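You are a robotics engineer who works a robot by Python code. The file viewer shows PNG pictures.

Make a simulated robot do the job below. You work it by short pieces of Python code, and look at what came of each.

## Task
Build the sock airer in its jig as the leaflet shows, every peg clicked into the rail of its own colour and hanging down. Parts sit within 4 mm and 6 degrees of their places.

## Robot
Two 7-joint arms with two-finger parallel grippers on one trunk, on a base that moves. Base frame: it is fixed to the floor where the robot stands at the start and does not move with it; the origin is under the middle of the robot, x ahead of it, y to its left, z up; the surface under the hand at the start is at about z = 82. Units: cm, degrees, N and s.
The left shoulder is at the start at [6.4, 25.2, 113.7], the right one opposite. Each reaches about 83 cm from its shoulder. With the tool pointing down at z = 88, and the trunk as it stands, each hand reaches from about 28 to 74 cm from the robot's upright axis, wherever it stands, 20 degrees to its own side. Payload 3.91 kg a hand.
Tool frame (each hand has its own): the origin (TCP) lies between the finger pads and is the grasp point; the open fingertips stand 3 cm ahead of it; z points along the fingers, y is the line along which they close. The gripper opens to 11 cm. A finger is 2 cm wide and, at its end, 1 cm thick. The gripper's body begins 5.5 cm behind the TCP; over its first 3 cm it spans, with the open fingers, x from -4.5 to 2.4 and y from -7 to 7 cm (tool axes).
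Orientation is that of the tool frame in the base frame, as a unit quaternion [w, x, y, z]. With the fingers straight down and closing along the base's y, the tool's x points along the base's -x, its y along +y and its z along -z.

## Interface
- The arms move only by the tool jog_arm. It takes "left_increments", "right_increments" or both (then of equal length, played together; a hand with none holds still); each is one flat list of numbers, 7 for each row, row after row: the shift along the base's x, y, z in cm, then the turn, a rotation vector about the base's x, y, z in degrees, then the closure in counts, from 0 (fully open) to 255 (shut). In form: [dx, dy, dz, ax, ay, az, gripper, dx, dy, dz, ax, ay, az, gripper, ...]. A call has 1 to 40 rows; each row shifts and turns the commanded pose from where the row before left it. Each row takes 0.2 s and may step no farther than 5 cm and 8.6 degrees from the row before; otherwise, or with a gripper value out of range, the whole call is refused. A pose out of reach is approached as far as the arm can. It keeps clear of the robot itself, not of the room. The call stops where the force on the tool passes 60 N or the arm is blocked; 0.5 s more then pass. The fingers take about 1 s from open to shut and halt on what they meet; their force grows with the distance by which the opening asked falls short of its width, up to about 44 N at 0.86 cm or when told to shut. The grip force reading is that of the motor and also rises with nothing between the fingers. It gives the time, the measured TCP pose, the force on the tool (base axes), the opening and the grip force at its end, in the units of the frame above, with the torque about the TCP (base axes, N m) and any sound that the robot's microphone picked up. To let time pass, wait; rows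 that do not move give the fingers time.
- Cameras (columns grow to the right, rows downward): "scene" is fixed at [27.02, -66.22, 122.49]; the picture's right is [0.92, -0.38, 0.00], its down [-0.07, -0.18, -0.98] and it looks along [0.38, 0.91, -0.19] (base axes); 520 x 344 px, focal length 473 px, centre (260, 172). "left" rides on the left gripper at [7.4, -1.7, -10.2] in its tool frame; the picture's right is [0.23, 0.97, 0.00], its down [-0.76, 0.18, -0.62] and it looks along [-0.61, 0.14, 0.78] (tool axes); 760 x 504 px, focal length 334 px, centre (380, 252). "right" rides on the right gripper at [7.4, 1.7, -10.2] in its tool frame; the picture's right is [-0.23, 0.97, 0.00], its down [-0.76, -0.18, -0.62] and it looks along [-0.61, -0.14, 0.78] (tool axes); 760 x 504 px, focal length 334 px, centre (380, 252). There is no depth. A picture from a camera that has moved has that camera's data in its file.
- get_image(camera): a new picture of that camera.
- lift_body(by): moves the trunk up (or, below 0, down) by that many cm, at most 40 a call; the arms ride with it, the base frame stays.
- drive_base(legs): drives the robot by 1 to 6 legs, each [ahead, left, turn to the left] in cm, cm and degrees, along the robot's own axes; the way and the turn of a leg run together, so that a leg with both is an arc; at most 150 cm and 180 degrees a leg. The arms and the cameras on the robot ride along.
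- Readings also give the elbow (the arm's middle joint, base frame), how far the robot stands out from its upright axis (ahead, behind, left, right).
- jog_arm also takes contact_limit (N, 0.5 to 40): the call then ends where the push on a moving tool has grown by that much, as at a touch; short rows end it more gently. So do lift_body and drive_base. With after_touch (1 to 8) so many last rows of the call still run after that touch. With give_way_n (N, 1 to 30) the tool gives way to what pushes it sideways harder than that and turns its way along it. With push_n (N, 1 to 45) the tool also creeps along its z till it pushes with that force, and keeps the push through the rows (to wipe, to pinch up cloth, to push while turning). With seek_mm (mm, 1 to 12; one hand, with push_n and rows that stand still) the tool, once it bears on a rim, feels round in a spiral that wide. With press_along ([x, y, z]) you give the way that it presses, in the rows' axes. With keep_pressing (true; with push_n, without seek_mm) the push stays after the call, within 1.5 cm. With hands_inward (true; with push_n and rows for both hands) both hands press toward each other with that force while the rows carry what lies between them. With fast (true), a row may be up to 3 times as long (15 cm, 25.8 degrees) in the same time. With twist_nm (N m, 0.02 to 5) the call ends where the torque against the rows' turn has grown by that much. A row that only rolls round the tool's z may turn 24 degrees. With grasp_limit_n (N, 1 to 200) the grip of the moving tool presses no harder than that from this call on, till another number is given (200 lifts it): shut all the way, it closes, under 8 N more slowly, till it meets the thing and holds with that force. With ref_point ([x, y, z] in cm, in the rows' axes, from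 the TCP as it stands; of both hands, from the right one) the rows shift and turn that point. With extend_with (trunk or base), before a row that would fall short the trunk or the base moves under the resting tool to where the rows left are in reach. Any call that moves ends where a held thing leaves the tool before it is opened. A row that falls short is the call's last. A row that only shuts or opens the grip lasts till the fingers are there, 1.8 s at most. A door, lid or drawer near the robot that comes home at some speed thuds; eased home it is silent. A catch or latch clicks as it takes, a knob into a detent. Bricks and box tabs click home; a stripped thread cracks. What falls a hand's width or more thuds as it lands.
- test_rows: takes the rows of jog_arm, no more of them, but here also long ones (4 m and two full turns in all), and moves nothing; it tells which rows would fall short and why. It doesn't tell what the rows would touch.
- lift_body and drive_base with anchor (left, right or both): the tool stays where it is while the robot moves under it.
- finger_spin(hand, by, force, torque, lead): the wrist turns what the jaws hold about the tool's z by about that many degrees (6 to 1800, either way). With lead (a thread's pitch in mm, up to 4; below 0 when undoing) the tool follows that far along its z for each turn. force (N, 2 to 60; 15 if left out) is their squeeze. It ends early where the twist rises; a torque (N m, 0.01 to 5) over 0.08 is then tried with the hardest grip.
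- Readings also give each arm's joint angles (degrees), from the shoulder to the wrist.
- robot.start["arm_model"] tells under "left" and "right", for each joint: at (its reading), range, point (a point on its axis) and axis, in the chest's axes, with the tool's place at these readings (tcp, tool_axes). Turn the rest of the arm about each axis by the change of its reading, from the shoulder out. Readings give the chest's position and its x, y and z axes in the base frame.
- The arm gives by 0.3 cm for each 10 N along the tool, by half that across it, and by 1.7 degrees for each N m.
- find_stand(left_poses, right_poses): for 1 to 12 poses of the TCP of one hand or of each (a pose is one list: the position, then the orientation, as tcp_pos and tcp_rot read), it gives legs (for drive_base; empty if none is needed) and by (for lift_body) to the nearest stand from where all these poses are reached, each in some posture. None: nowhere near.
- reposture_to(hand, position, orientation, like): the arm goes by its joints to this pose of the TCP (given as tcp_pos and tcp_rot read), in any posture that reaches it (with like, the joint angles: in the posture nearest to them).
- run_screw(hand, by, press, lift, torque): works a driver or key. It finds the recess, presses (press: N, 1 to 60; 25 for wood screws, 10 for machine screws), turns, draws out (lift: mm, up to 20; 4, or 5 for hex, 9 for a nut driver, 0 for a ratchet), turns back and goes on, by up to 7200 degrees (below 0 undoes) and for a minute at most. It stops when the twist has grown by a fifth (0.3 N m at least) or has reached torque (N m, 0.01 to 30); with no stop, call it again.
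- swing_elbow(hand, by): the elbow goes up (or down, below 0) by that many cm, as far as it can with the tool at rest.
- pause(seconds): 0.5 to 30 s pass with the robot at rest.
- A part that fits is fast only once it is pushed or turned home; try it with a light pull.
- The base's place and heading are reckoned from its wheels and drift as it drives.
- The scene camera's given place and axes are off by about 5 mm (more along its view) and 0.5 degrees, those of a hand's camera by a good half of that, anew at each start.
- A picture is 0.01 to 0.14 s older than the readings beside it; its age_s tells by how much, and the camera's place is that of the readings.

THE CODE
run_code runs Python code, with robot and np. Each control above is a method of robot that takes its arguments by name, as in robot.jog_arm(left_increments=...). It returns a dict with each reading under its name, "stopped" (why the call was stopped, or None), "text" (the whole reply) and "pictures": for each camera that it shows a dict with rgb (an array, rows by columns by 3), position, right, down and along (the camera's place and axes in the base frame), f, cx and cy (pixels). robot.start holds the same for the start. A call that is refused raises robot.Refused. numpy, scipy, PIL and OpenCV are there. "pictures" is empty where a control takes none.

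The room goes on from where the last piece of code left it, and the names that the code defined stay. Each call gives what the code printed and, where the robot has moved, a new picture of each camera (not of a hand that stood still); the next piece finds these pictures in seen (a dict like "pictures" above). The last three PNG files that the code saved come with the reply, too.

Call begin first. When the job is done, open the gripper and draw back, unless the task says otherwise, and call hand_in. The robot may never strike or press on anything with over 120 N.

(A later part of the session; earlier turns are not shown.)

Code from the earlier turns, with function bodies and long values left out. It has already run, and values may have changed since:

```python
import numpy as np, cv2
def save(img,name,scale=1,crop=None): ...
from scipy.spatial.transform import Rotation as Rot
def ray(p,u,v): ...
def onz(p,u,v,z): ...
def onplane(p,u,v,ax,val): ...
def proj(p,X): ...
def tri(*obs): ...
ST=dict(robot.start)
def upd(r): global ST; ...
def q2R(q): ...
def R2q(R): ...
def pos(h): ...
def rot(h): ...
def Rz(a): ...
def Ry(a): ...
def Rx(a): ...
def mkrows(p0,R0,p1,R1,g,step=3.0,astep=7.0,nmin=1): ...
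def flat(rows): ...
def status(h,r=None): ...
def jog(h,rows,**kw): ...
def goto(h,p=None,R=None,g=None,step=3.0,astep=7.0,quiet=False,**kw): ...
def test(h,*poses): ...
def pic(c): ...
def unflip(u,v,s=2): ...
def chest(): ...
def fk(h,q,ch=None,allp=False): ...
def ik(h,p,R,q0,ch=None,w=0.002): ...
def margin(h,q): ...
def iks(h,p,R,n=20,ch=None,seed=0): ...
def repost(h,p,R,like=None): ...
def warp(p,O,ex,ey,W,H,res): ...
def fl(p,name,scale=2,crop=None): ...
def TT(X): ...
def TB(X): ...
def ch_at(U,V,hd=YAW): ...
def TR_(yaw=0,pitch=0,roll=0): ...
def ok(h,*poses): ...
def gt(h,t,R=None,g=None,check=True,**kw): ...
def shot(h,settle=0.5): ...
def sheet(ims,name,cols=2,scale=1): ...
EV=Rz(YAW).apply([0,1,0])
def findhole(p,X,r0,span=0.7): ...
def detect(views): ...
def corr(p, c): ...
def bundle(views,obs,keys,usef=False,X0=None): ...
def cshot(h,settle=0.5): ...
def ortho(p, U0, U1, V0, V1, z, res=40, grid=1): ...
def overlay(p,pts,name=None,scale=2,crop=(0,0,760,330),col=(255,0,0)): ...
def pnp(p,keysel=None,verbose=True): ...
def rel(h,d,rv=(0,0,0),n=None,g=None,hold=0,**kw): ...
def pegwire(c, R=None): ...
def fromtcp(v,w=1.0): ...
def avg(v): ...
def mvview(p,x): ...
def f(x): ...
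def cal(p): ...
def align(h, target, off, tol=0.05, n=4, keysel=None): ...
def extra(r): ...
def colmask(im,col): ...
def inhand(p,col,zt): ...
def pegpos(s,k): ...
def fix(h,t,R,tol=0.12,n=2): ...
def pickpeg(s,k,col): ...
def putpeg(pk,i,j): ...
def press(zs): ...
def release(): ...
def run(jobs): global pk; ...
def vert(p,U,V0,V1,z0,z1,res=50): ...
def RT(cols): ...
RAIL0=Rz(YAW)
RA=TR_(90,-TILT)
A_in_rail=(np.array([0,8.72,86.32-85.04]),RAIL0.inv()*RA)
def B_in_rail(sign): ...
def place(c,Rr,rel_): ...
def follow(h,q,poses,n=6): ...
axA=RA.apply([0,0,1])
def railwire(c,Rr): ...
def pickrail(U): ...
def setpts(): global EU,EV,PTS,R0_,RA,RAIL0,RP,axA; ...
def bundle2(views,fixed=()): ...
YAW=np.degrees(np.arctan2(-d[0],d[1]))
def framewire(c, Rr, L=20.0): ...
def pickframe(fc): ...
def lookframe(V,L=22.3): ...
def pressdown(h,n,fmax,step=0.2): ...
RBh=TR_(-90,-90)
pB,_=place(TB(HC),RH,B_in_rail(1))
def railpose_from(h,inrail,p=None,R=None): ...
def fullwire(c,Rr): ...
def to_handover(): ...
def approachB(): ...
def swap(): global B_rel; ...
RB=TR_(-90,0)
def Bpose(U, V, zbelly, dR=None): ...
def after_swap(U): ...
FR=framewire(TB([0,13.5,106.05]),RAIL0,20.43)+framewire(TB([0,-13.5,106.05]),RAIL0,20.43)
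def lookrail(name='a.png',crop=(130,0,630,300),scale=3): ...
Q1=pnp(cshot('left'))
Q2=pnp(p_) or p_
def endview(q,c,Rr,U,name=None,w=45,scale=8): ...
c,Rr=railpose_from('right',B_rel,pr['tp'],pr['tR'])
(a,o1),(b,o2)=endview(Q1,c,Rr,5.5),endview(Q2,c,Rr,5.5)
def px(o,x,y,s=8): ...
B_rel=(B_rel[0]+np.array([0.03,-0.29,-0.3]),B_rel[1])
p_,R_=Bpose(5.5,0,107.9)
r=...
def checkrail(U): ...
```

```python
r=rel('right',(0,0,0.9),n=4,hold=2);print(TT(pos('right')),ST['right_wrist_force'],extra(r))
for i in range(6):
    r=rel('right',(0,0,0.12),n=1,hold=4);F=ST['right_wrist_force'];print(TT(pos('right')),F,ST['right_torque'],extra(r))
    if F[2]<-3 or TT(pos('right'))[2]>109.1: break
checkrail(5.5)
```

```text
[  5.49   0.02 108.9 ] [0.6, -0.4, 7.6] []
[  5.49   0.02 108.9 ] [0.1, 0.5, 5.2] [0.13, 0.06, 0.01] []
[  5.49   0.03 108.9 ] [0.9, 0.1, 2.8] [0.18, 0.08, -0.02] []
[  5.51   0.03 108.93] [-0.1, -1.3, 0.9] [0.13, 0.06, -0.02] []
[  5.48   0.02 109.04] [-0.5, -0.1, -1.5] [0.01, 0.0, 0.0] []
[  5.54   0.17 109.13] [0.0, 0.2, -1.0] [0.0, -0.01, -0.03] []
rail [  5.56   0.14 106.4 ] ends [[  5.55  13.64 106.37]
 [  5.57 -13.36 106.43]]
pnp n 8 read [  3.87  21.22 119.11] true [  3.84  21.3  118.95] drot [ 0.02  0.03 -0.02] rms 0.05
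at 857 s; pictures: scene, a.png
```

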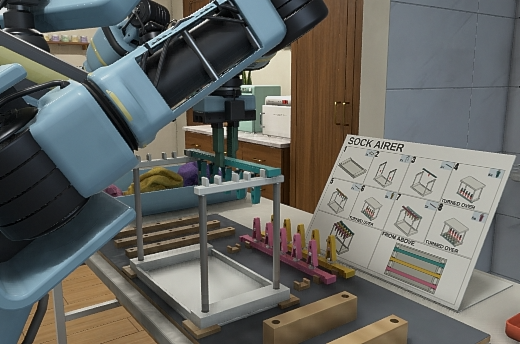

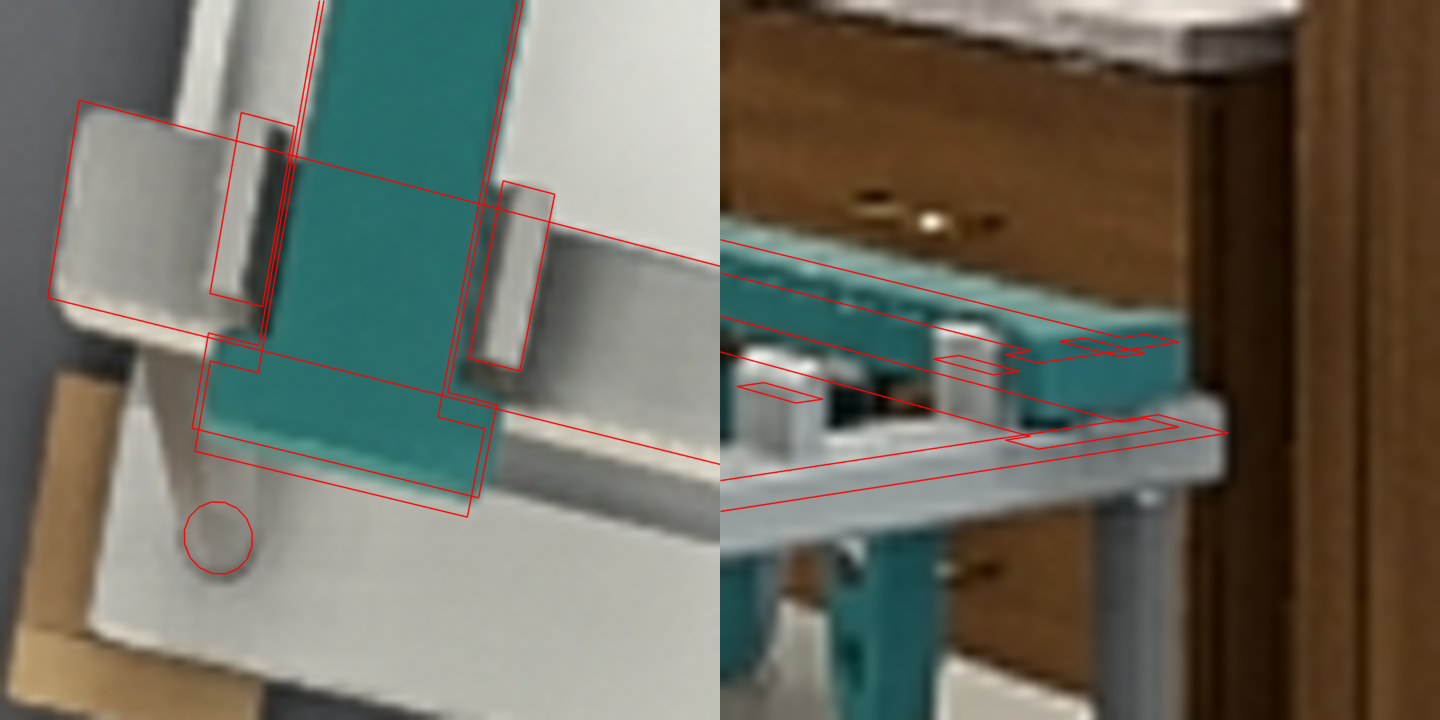

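```python
def letgo():
    F=ST['right_wrist_force'][2]
    if F>5: rel('right',(0,0,(F-3)*0.045),n=2,hold=1)
    r=rel('right',(0,0,0),n=1,g=185,hold=3);print('open',ST['right_opening'],ST['right_wrist_force'],extra(r))
    r=rel('right',(0,0,5),n=6,contact_limit=3); assert not r['stopped'],r['text']
    rel('right',(0,0,4),n=2)
pressdown('right',6,3.5,step=0.15)
letgo()
def seated(U):
    Rr=Rz(YAW)*Rot.from_matrix(np.array([[-1,0,0],[0,1,0],[0,0,-1.]]).T);c=TB([U,0,106.05])
    p_=cshot('left');Q=pnp(p_) or p_
    a,_=endview(Q,c,Rr,U);s=dict(pic('scene'))
    u,v=proj(s,TB([U,-14.3,107.5])).round().astype(int)
    b=overlay(s,[],None,12,(u-30,v-30,u+30,v+30));sheet([a,b],'a.png')
seated(5.5)
```

```text
[  5.41  -0.   108.88] [ 0.63 -0.36  0.3 ] [ 0.06 -0.   -0.03] []
   [  5.46   0.07 109.02] [-0.76  0.28  1.5 ] [0.22 0.03 0.  ] []
   [  5.47   0.01 109.01] [-0.44 -0.1   5.7 ] [0.11 0.07 0.02] []
open 3.05 [0.2, 0.0, -0.7] []
pnp n 8 read [  3.86  21.22 119.11] true [  3.83  21.3  118.95] drot [ 0.02  0.03 -0.02] rms 0.05
at 865 s; pictures: scene, right, a.png
```

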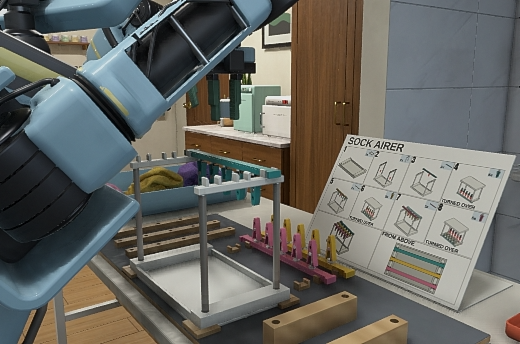

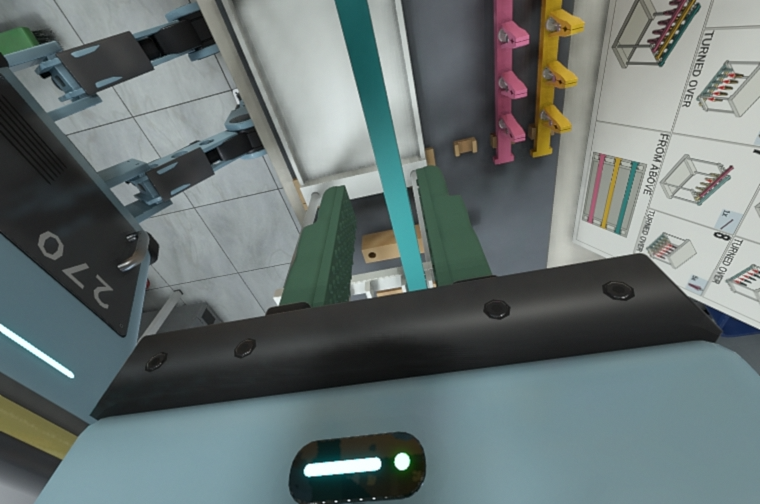

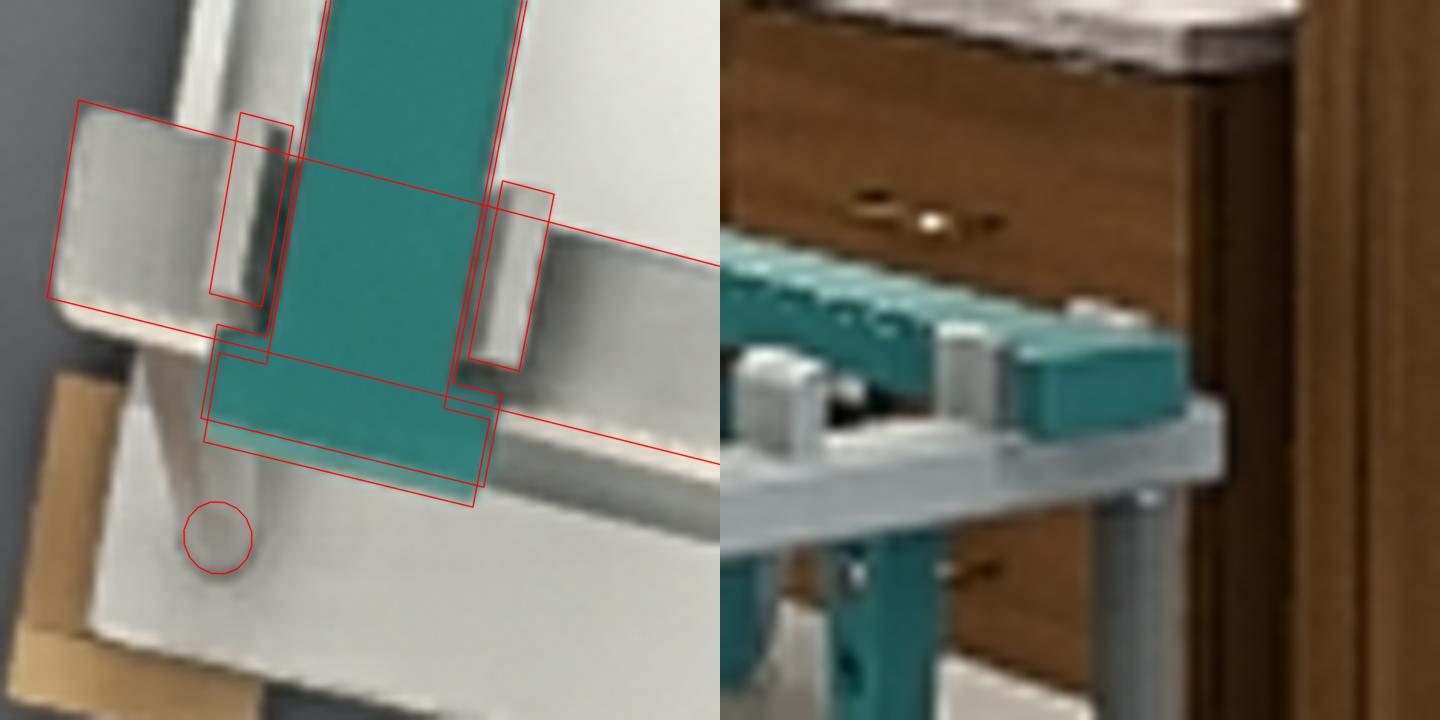

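```python
def clear(h,q=None):
    P,T,pts=fk(h,ST[h+'_joint angles'] if q is None else q,allp=True);out=[]
    for a,b in ((pts[1],pts[3]),(pts[3],pts[5]),(pts[5],P)):
        S=TT(a+(b-a)*np.linspace(0,1,30)[:,None])
        d=np.maximum(0,np.maximum(np.array([-8.3,-15.2,83])-S,S-np.array([8.3,15.2,107.4])));out.append(np.linalg.norm(d,axis=1).min())
    return np.array(out)
def right_wait():
    gt('right',(6,-20,119),RB,g=150,quiet=True)
    gt('right',(8,-34,116),TR_(-90,-30),quiet=True)
    gt('right',TT(pB-14*EV),RBh,quiet=True)
def pre_rail(U):
    p_,_=place(TB([U,0,85.04]),RAIL0,A_in_rail)
    for t in ((U-4,26,117),(U,24,108),(U,20.5,99),TT(p_-axA*11)):
        gt('left',t,RA,g=180,step=2,astep=5,quiet=True);print(TT(pos('left')),'axis clearance',clear('left'),'elbow',TT(ST['left_elbow']))
    q,e=ik('left',p_,RA,np.array(ST['left_joint angles']),w=0.01);print('at grip (model)',clear('left',q),e)
    p=cshot('left');overlay(p,railwire(TB([U,0,85.04]),RAIL0),'a.png',4,(250,0,510,270));return p
right_wait()
p=pre_rail(24.52)
```

```text
[ 20.44  25.91 117.  ] axis clearance [22.09 28.12 18.73] elbow [ -6.57  42.06 116.17]
[ 24.47  24.03 108.  ] axis clearance [20.06 24.81 18.48] elbow [ -4.84  39.09 112.43]
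[24.55 20.53 99.08] axis clearance [19.68 21.7  17.13] elbow [ -5.44  39.2  108.  ]
[24.46 16.53 94.11] axis clearance [18.76 18.58 16.19] elbow [ -5.48  38.07 105.21]
at grip (model) [15.42 12.21 16.22] 0.003915740892688539
at 878 s; pictures: scene, right, left, a.png
```

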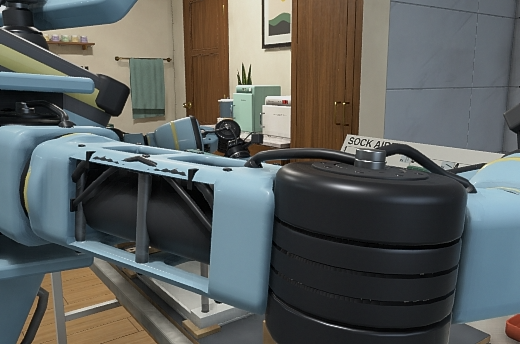

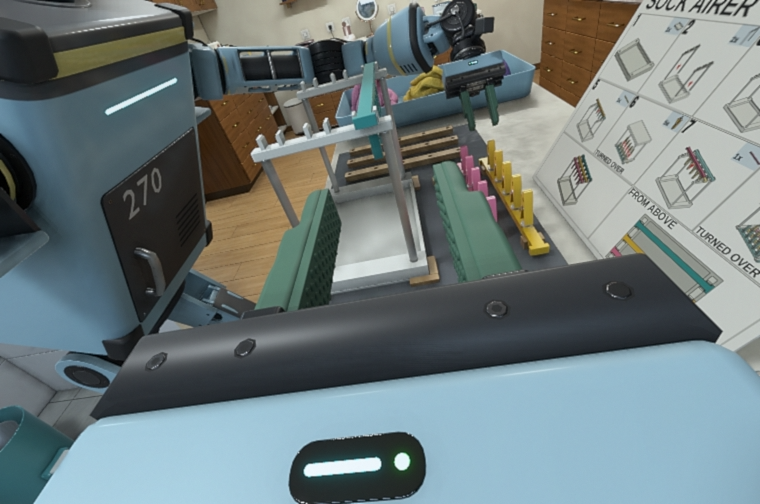

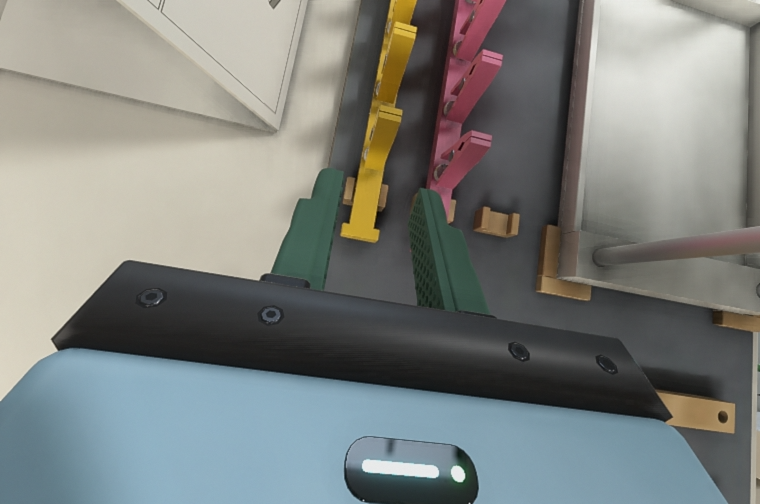

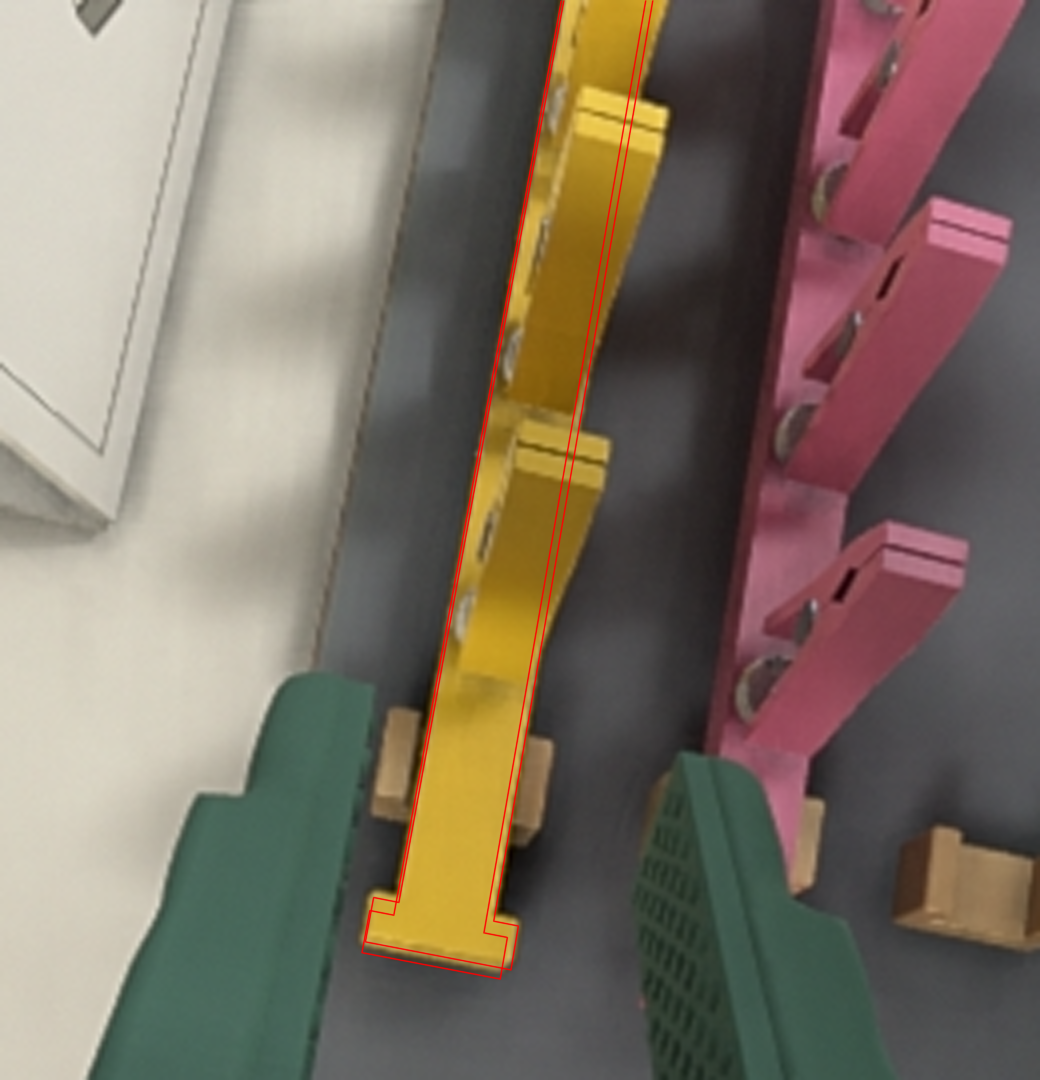

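```python
pa,pb=pickrail(24.52);print(clear('left'))
r=rel('left',(0,2,8),n=8,contact_limit=5); assert not r['stopped'],r['text']
print(clear('left'))
to_handover()
p=approachB()
pl2=cshot('left',0)
sheet([pa['rgb'][:330,230:530],pl2['rgb'][:330,230:530]],'b.png',scale=2)
```

```text
at [24.63  8.81 86.32] want [24.52  8.72 86.32] [ 0.4 -0.3 -0.4] [-0.03  0.   -0.01]
left t=887.2 p [71.76 31.15 86.31] F [0.9 0.7 0.4] T [0.   0.01 0.  ] open 1.52 gf 43.7 stop: None sound: []
load [ 0.7  0.2 -0.6] [ 0.1  -0.01  0.01] []
[15.78 12.62 16.24]
[17.   14.55 16.24]
elbow [ -6.77  42.04 116.46]
elbow [ -1.67  29.33 120.28]
elbow [ -1.63  18.14 123.69]
left t=914.2 p [ 62.81  -3.5  118.75] F [ 0.   0.6 -0.4] T [ 0.04  0.02 -0.01] open 1.52 gf 43.7 stop: None sound: []
   err [-0.04 -0.1   0.03] rot [-0.22 -0.13  0.39] q [137.8, -0.6, -86.1, 72.4, -58.3, 55.9, 162.6]
elbow [ -2.53  19.13 126.  ]
rail [  8.06 -23.9  109.99] [-0.07 -0.01  0.24] B [  8.08 -26.37 110.24] [ 0.18 -0.24 -0.19]
at 924 s; pictures: scene, right, left, a.png, b.png
```

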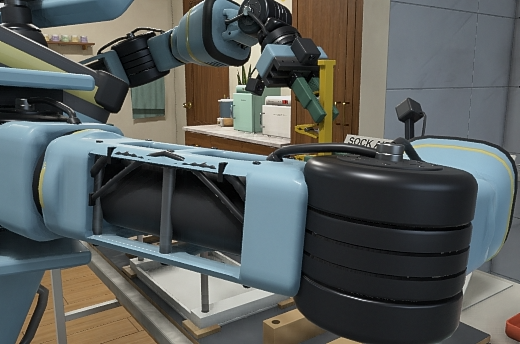

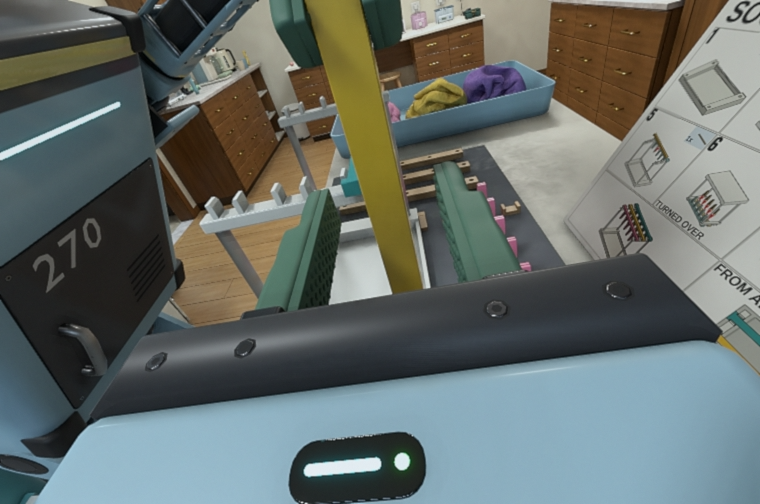

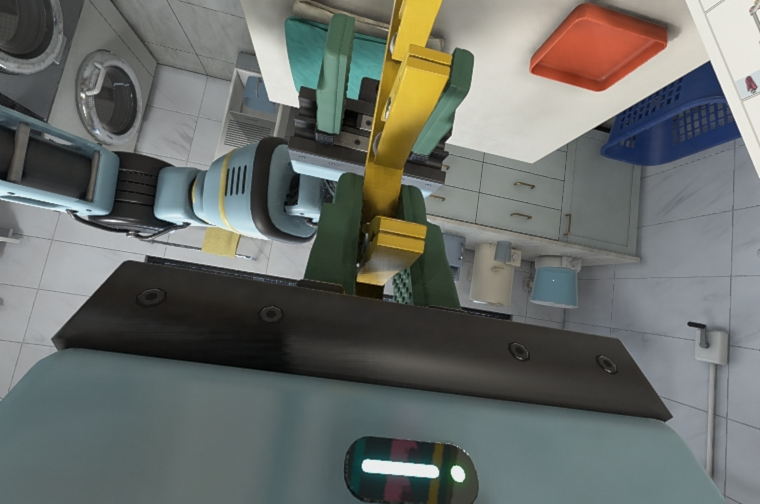

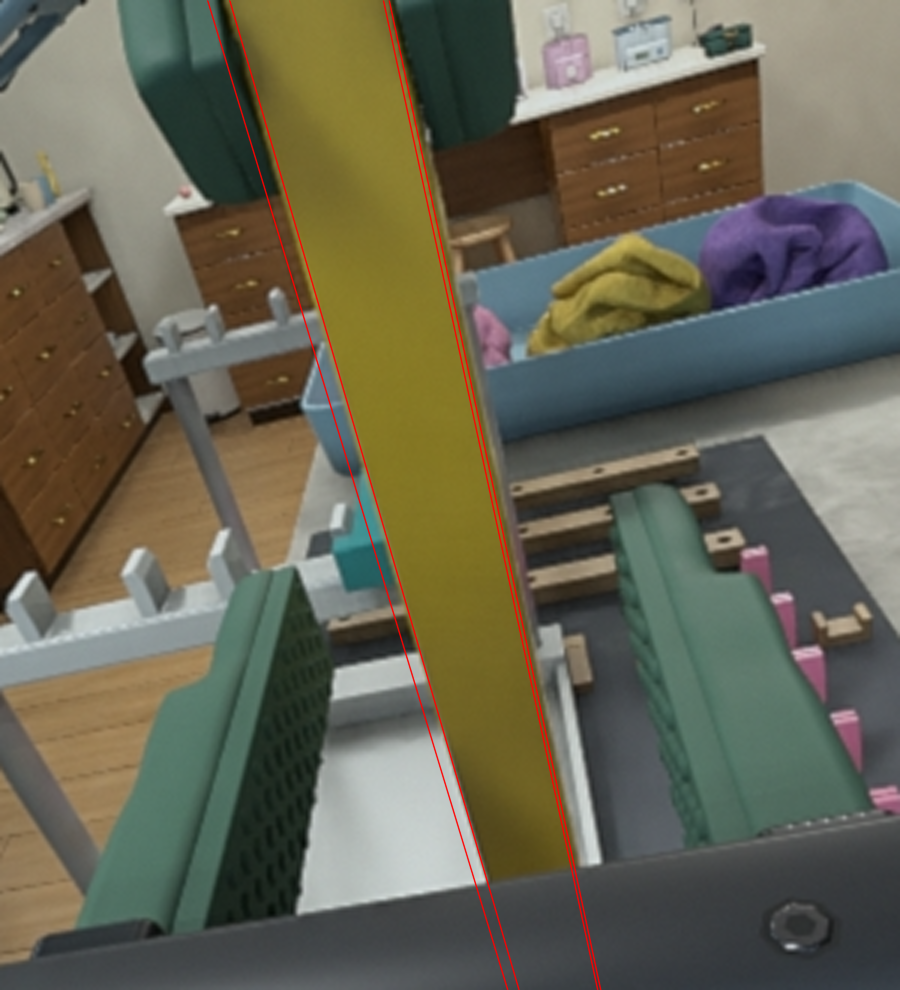

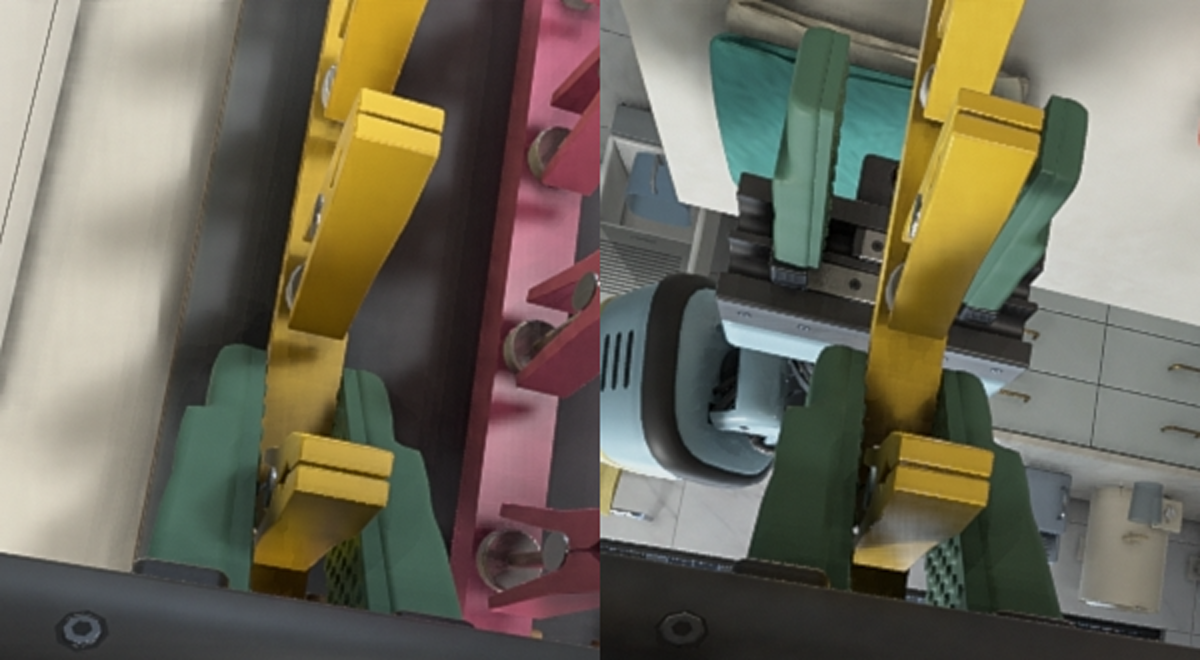

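```python
p0,p1=swap()
B_rel=(np.array([0.03,B_rel[0][1]-0.05,B_rel[0][2]-0.3]),B_in_rail(1)[1])
after_swap(0.0)
def twoviews(U):
    global Q1,Q2,o1,o2,c,Rr
    gt('left',(U-1.5,27,116),RA,quiet=True)
    p_=cshot('left');Q1=pnp(p_) or p_
    gt('left',(U-1.5,21,119),TR_(90,-25),step=2,astep=4,quiet=True)
    p_=cshot('left');Q2=pnp(p_) or p_
    pr=cshot('right');c,Rr=railpose_from('right',B_rel,pr['tp'],pr['tR'])
    (a,o1),(b,o2)=endview(Q1,c,Rr,U),endview(Q2,c,Rr,U);print(o1,o2,TT(c));sheet([a,b],'a.png')
twoviews(0.0)
```

```text
right t=925.1 p [ 63.83  -6.9  110.28] F [-0.1  0.6 -0.1] T [-0.05 -0.01 -0.02] open 1.54 gf 44.2 stop: None sound: []
left t=925.1 p [ 62.81  -3.34 118.71] F [-1.   0.5 -1.2] T [ 0.    0.04 -0.01] open 1.52 gf 43.8 stop: None sound: []
B in rail [-0.09  0.24 -2.47] [-0.18 -0.57 -0.4 ]
left t=926.8 p [ 62.69  -3.29 118.64] F [-0.1  0.7  0.6] T [0.   0.02 0.03] open 3.63 gf 0.0 stop: None sound: []
right t=931.7 p [ 63.82  -6.89 110.27] F [-0.1 -0.4  0.7] T [-0.02 -0.02 -0.02] open 1.54 gf 44.0 stop: None sound: []
right t=951.2 p [ 49.82  16.9  112.22] F [ 0.1  0.3 -0.8] T [-0.01 -0.02  0.  ] open 1.54 gf 43.9 stop: None sound: []
   err [ 0.08 -0.13 -0.05] rot [0.05 0.25 0.03] q [152.2, 9.0, -98.6, 96.7, -55.2, 84.4, -6.5]
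elbow [ -5.96 -29.91 132.75]
pnp n 6 read [ -1.59  21.03 119.1 ] true [ -1.63  21.12 119.02] drot [ 0.04  0.03 -0.  ] rms 0.06
(325, 14) (315, 54) [  0.03   0.01 109.63]
at 957 s; pictures: scene, right, left, a.png
```

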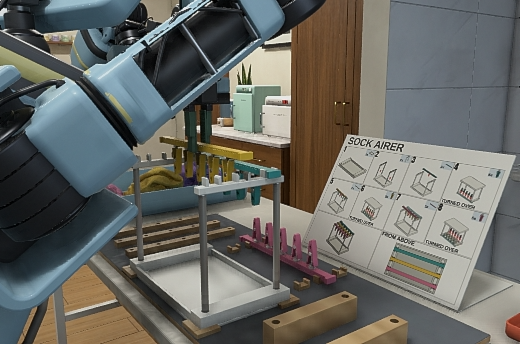

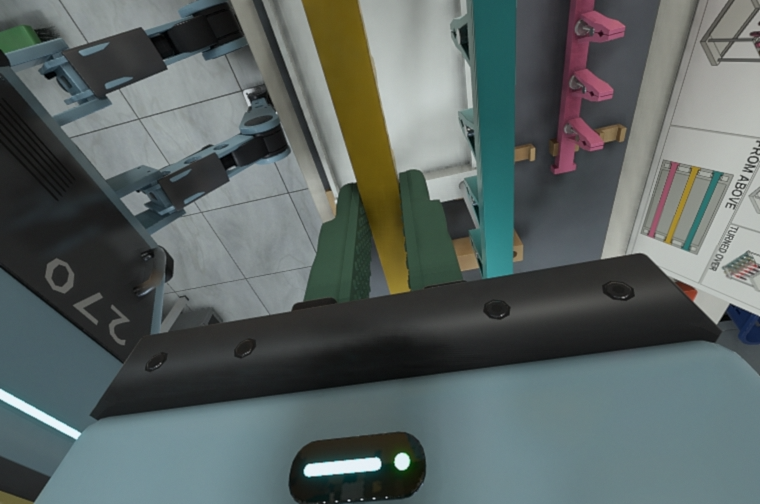

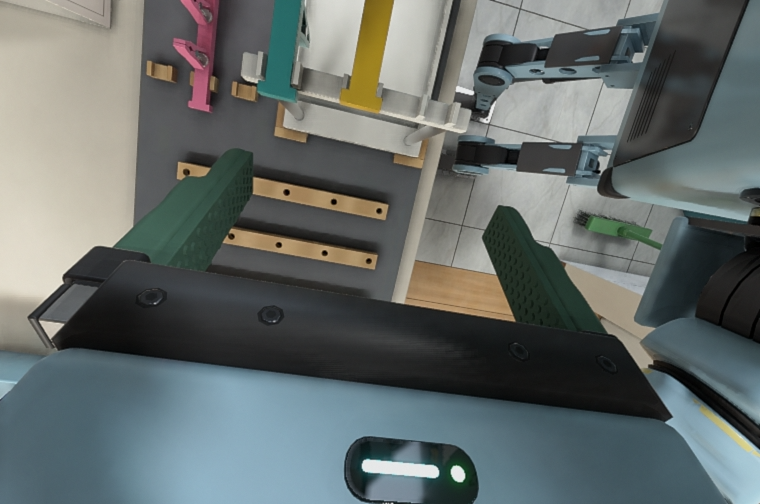

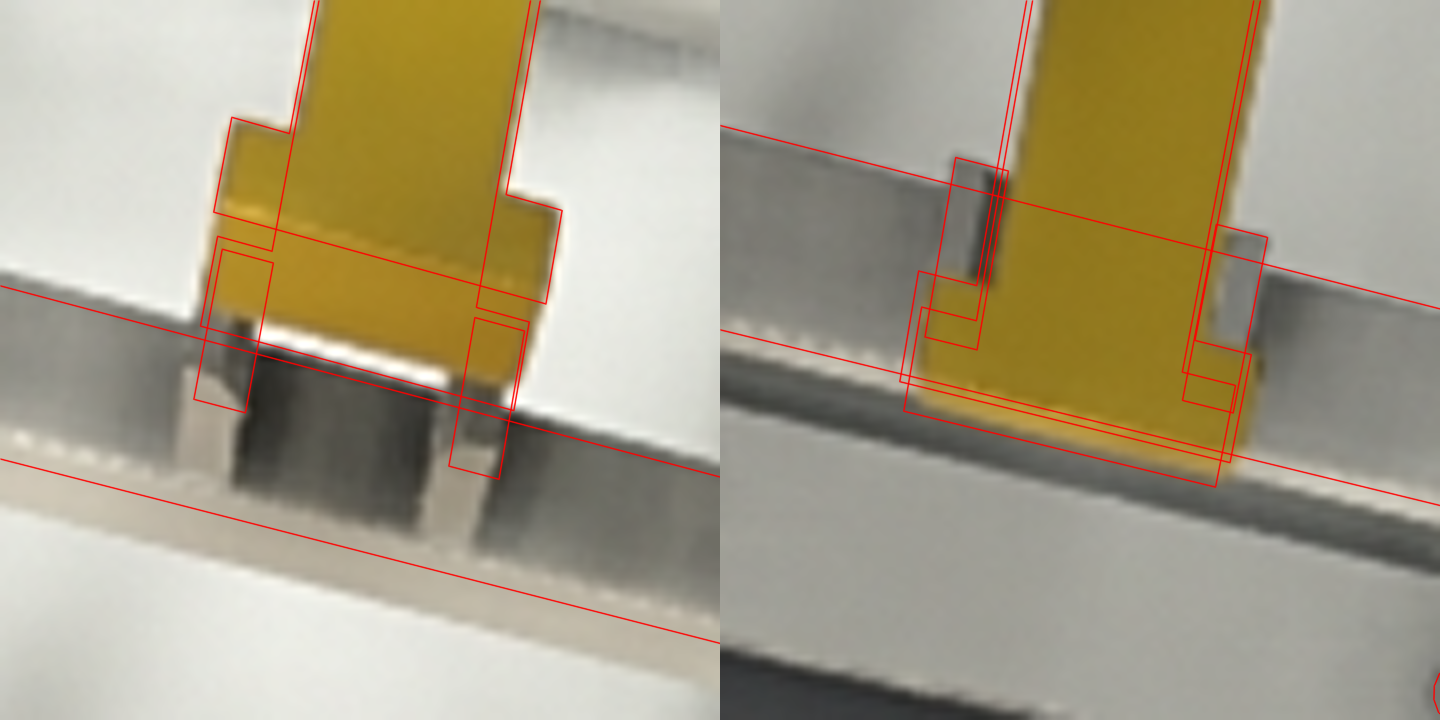

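```python
def lower_to(U,V,z):
    p_,R_=Bpose(U,V,z)
    r=rel('right',TT(p_)-TT(pos('right')),Rz(-YAW).apply((R_*rot('right').inv()).as_rotvec(degrees=True)),n=4,contact_limit=3);print(r['stopped'])
lower_to(0.04,0.03,107.9)
checkrail(0.0)
```

```text
None
rail [  0.01  -0.02 107.95] ends [[  0.04  13.48 107.94]
 [ -0.02 -13.52 107.97]]
pnp n 6 read [ -1.59  21.04 119.09] true [ -1.62  21.12 119.02] drot [ 0.03  0.03 -0.01] rms 0.06
at 958 s; pictures: scene, right, a.png
```

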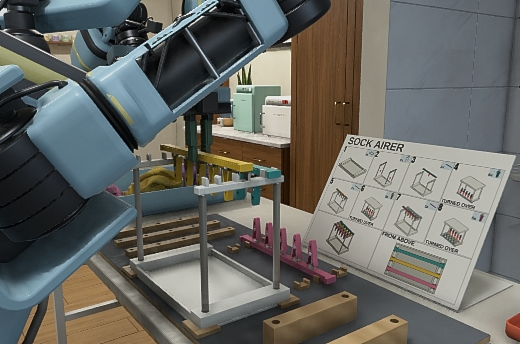

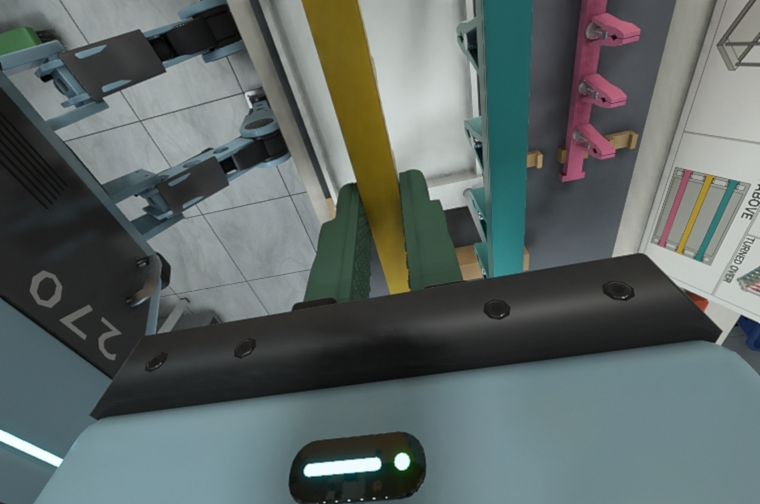

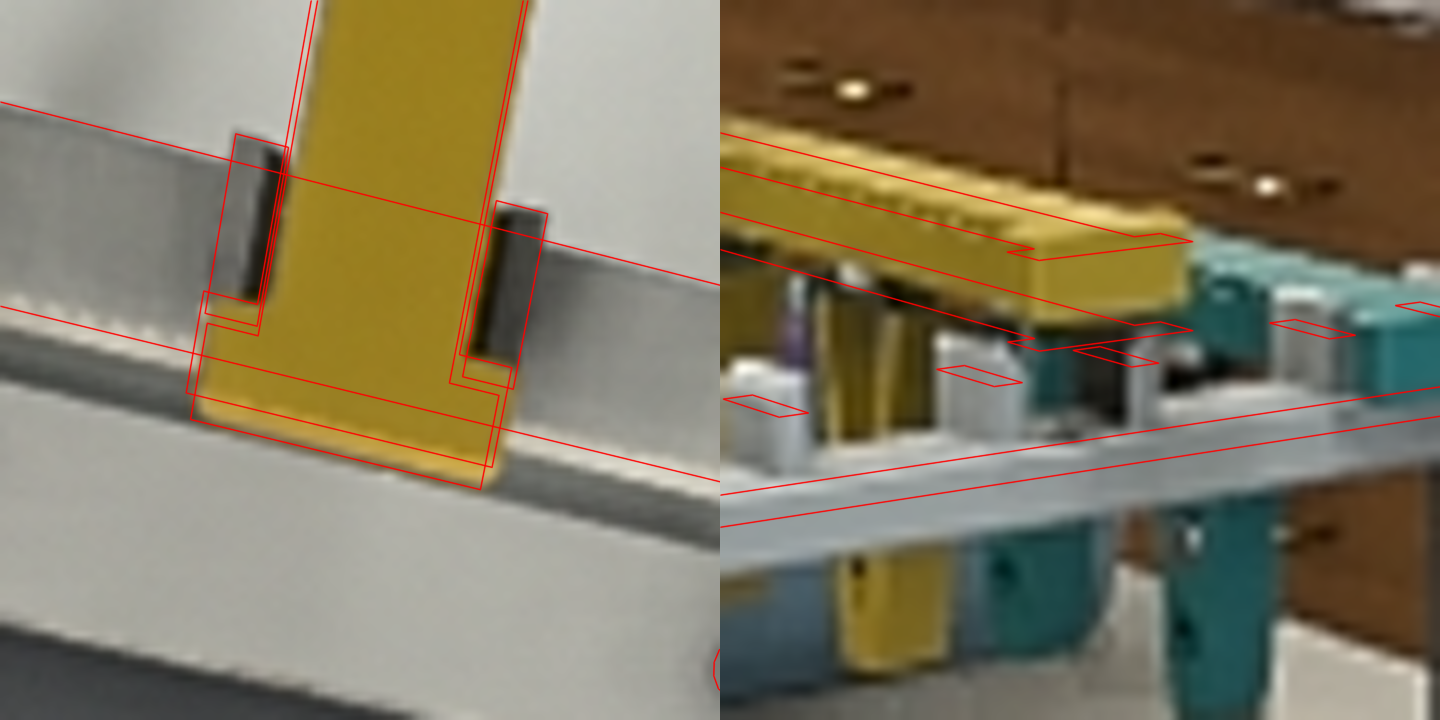

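```python
rel('right',(0.03,0.03,-0.2),n=2)
s1=pressdown('right',13,11)
checkrail(0.0)
```

```text
[  0.04   0.3  110.18] [-1.    0.55 -0.2 ] [ 0.    0.   -0.03] []
   [  0.03   0.24 110.05] [0.31 0.03 0.  ] [ 0.01 -0.04  0.01] []
   [ -0.03   0.24 109.74] [ 0.75  0.54 -0.5 ] [-0.02 -0.01  0.  ] []
   [  0.09   0.1  109.68] [-0.11 -0.9  -0.7 ] [-0.03 -0.    0.  ] []
   [  0.12   0.22 109.53] [ 0.41  0.42 -0.9 ] [-0.01  0.    0.01] []
   [  0.17   0.2  109.28] [-0.79 -0.74 -1.2 ] [-0.03  0.04  0.01] []
   [  0.1    0.21 109.02] [-0.03  0.31  0.6 ] [0.02 0.01 0.03] []
   [  0.02   0.13 108.98] [-0.85 -0.11  2.2 ] [ 0.21 -0.01 -0.01] []
   [  0.01   0.14 108.97] [-0.35 -1.46  7.3 ] [ 0.17 -0.06  0.06] []
   [  0.     0.14 108.97] [-0.18 -1.19 11.1 ] [ 0.11 -0.08  0.02] []
rail [  0.11  -0.02 106.21] ends [[  0.11  13.48 106.28]
 [  0.11 -13.52 106.13]]
pnp n 6 read [ -1.61  21.02 119.05] true [ -1.65  21.12 119.02] drot [ 0.04  0.05 -0.03] rms 0.04
at 967 s; pictures: scene, right, a.png
```

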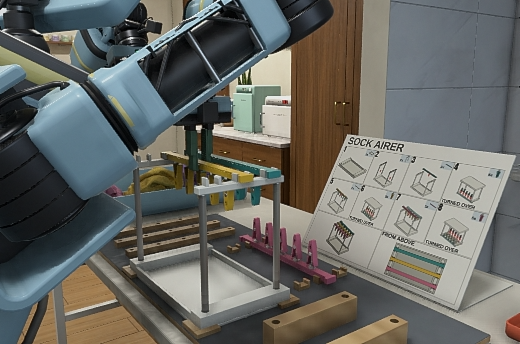

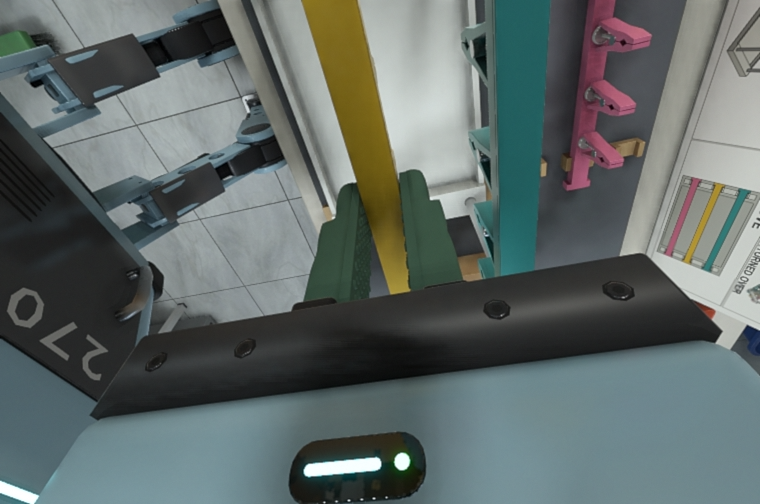

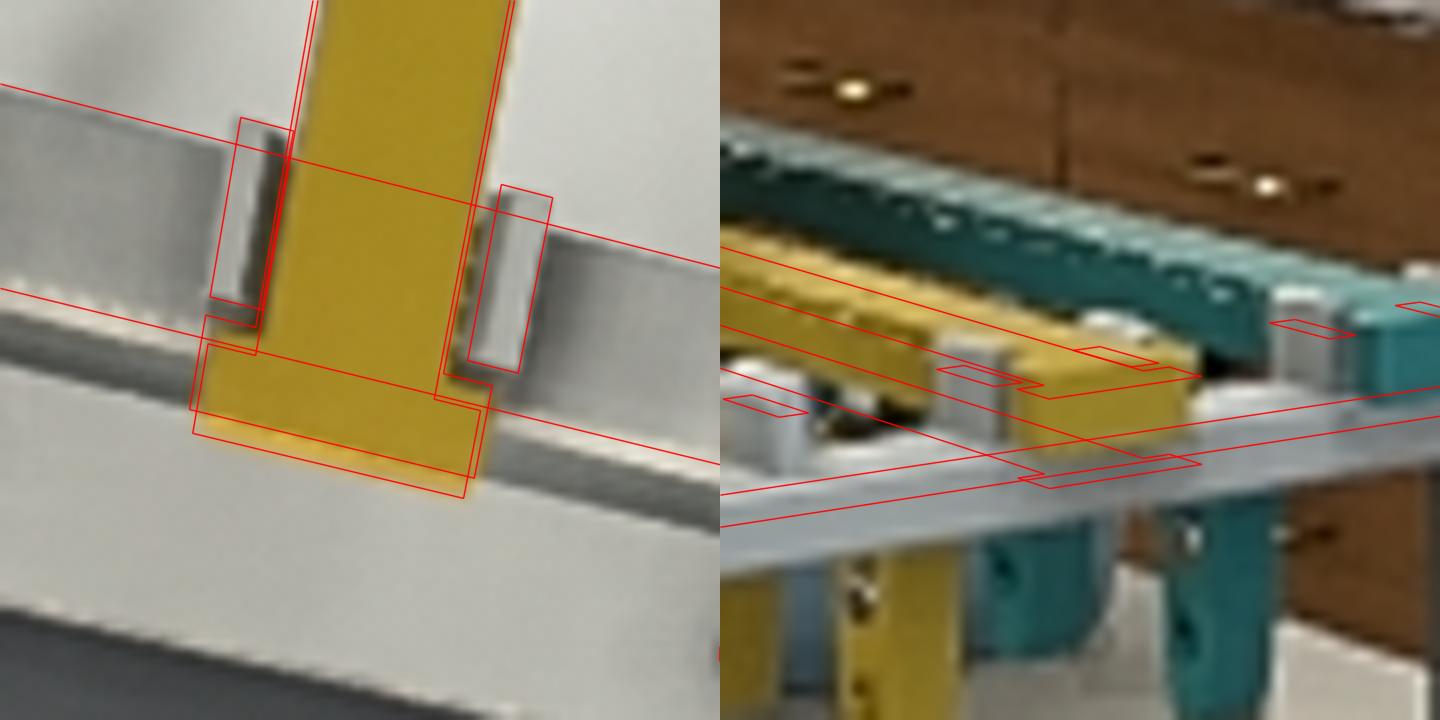

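```python
letgo()
right_wait()
p=pre_rail(19.52)
```

```text
open 3.03 [0.1, -0.6, -0.2] []
[ 15.61  26.25 117.02] axis clearance [23.43 30.61 16.24] elbow [ -9.58  45.4  113.15]
[ 19.52  24.09 107.96] axis clearance [22.24 26.37 14.16] elbow [ -8.15  43.99 109.51]
[19.38 20.36 99.02] axis clearance [22.04 21.51 12.29] elbow [ -8.83  43.53 105.19]
[19.61 16.47 94.16] axis clearance [21.15 17.93 11.35] elbow [ -8.34  41.92 102.91]
at grip (model) [18.73 11.57 11.22] 0.0030632628541797987
at 985 s; pictures: scene, right, left, a.png
```

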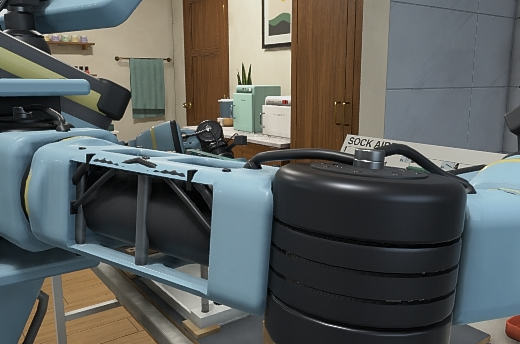

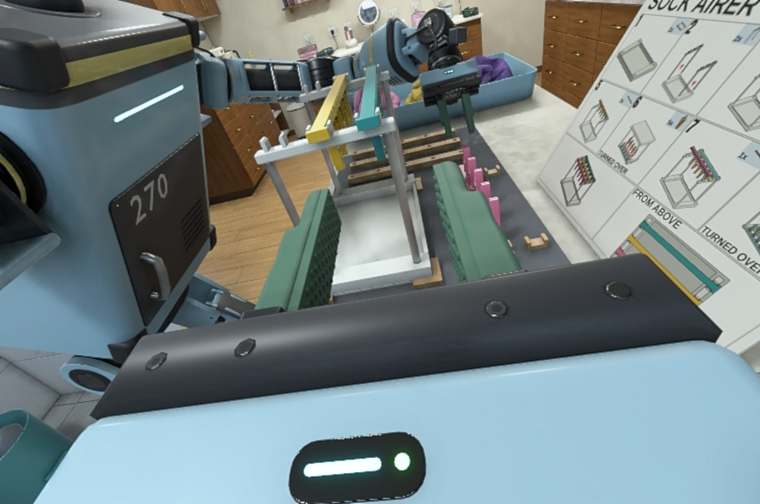

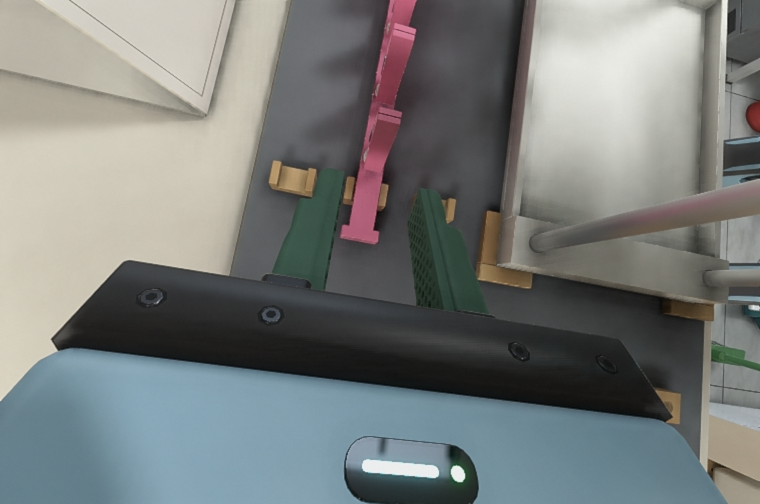

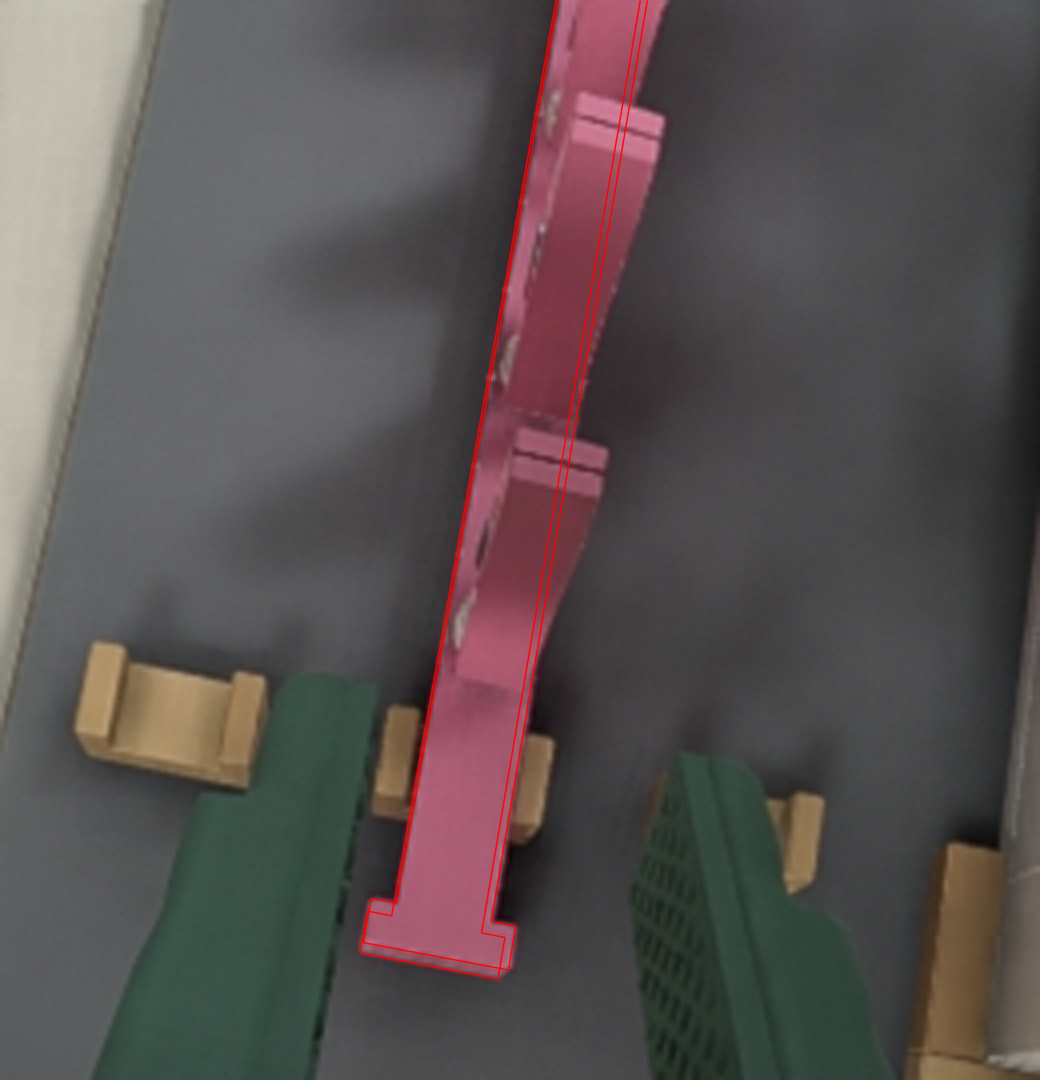

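```python
pa,pb=pickrail(19.52);print(clear('left'))
r=rel('left',(3,2,8),n=8,contact_limit=5); assert not r['stopped'],r['text']
print(clear('left'))
to_handover()
p=approachB()
pl2=cshot('left',0)
sheet([pa['rgb'][:330,230:530],pl2['rgb'][:330,230:530]],'b.png',scale=2)
```

```text
at [19.73  8.74 86.24] want [19.52  8.72 86.32] [ 0.3 -0.5  0.2] [ 0.01 -0.01  0.02]
left t=994.8 p [66.98 29.92 86.25] F [-0.8  0.3  0.5] T [ 0.   -0.01 -0.03] open 1.5 gf 43.8 stop: None sound: []
load [ 0.   1.1 -0.6] [ 0.07  0.03 -0.04] []
[18.72 11.65 11.37]
[17.7  14.09 14.42]
elbow [ -5.55  41.3  114.98]
elbow [ -1.27  28.61 119.31]
elbow [ -1.64  17.43 122.49]
left t=1020.5 p [ 62.75  -3.35 118.48] F [-0.1 -0.1 -0.7] T [0.03 0.01 0.01] open 1.5 gf 43.9 stop: None sound: []
   err [-0.1   0.05 -0.24] rot [ 0.31  0.2  -0.25] q [134.8, -1.6, -80.1, 71.4, -64.3, 60.9, 164.1]
elbow [ -1.98  18.8  123.88]
rail [  7.94 -24.16 109.97] [-0.3  -0.14  0.23] B [  7.94 -26.41 110.21] [-0.01  0.07 -0.1 ]
at 1030 s; pictures: scene, right, left, a.png, b.png
```

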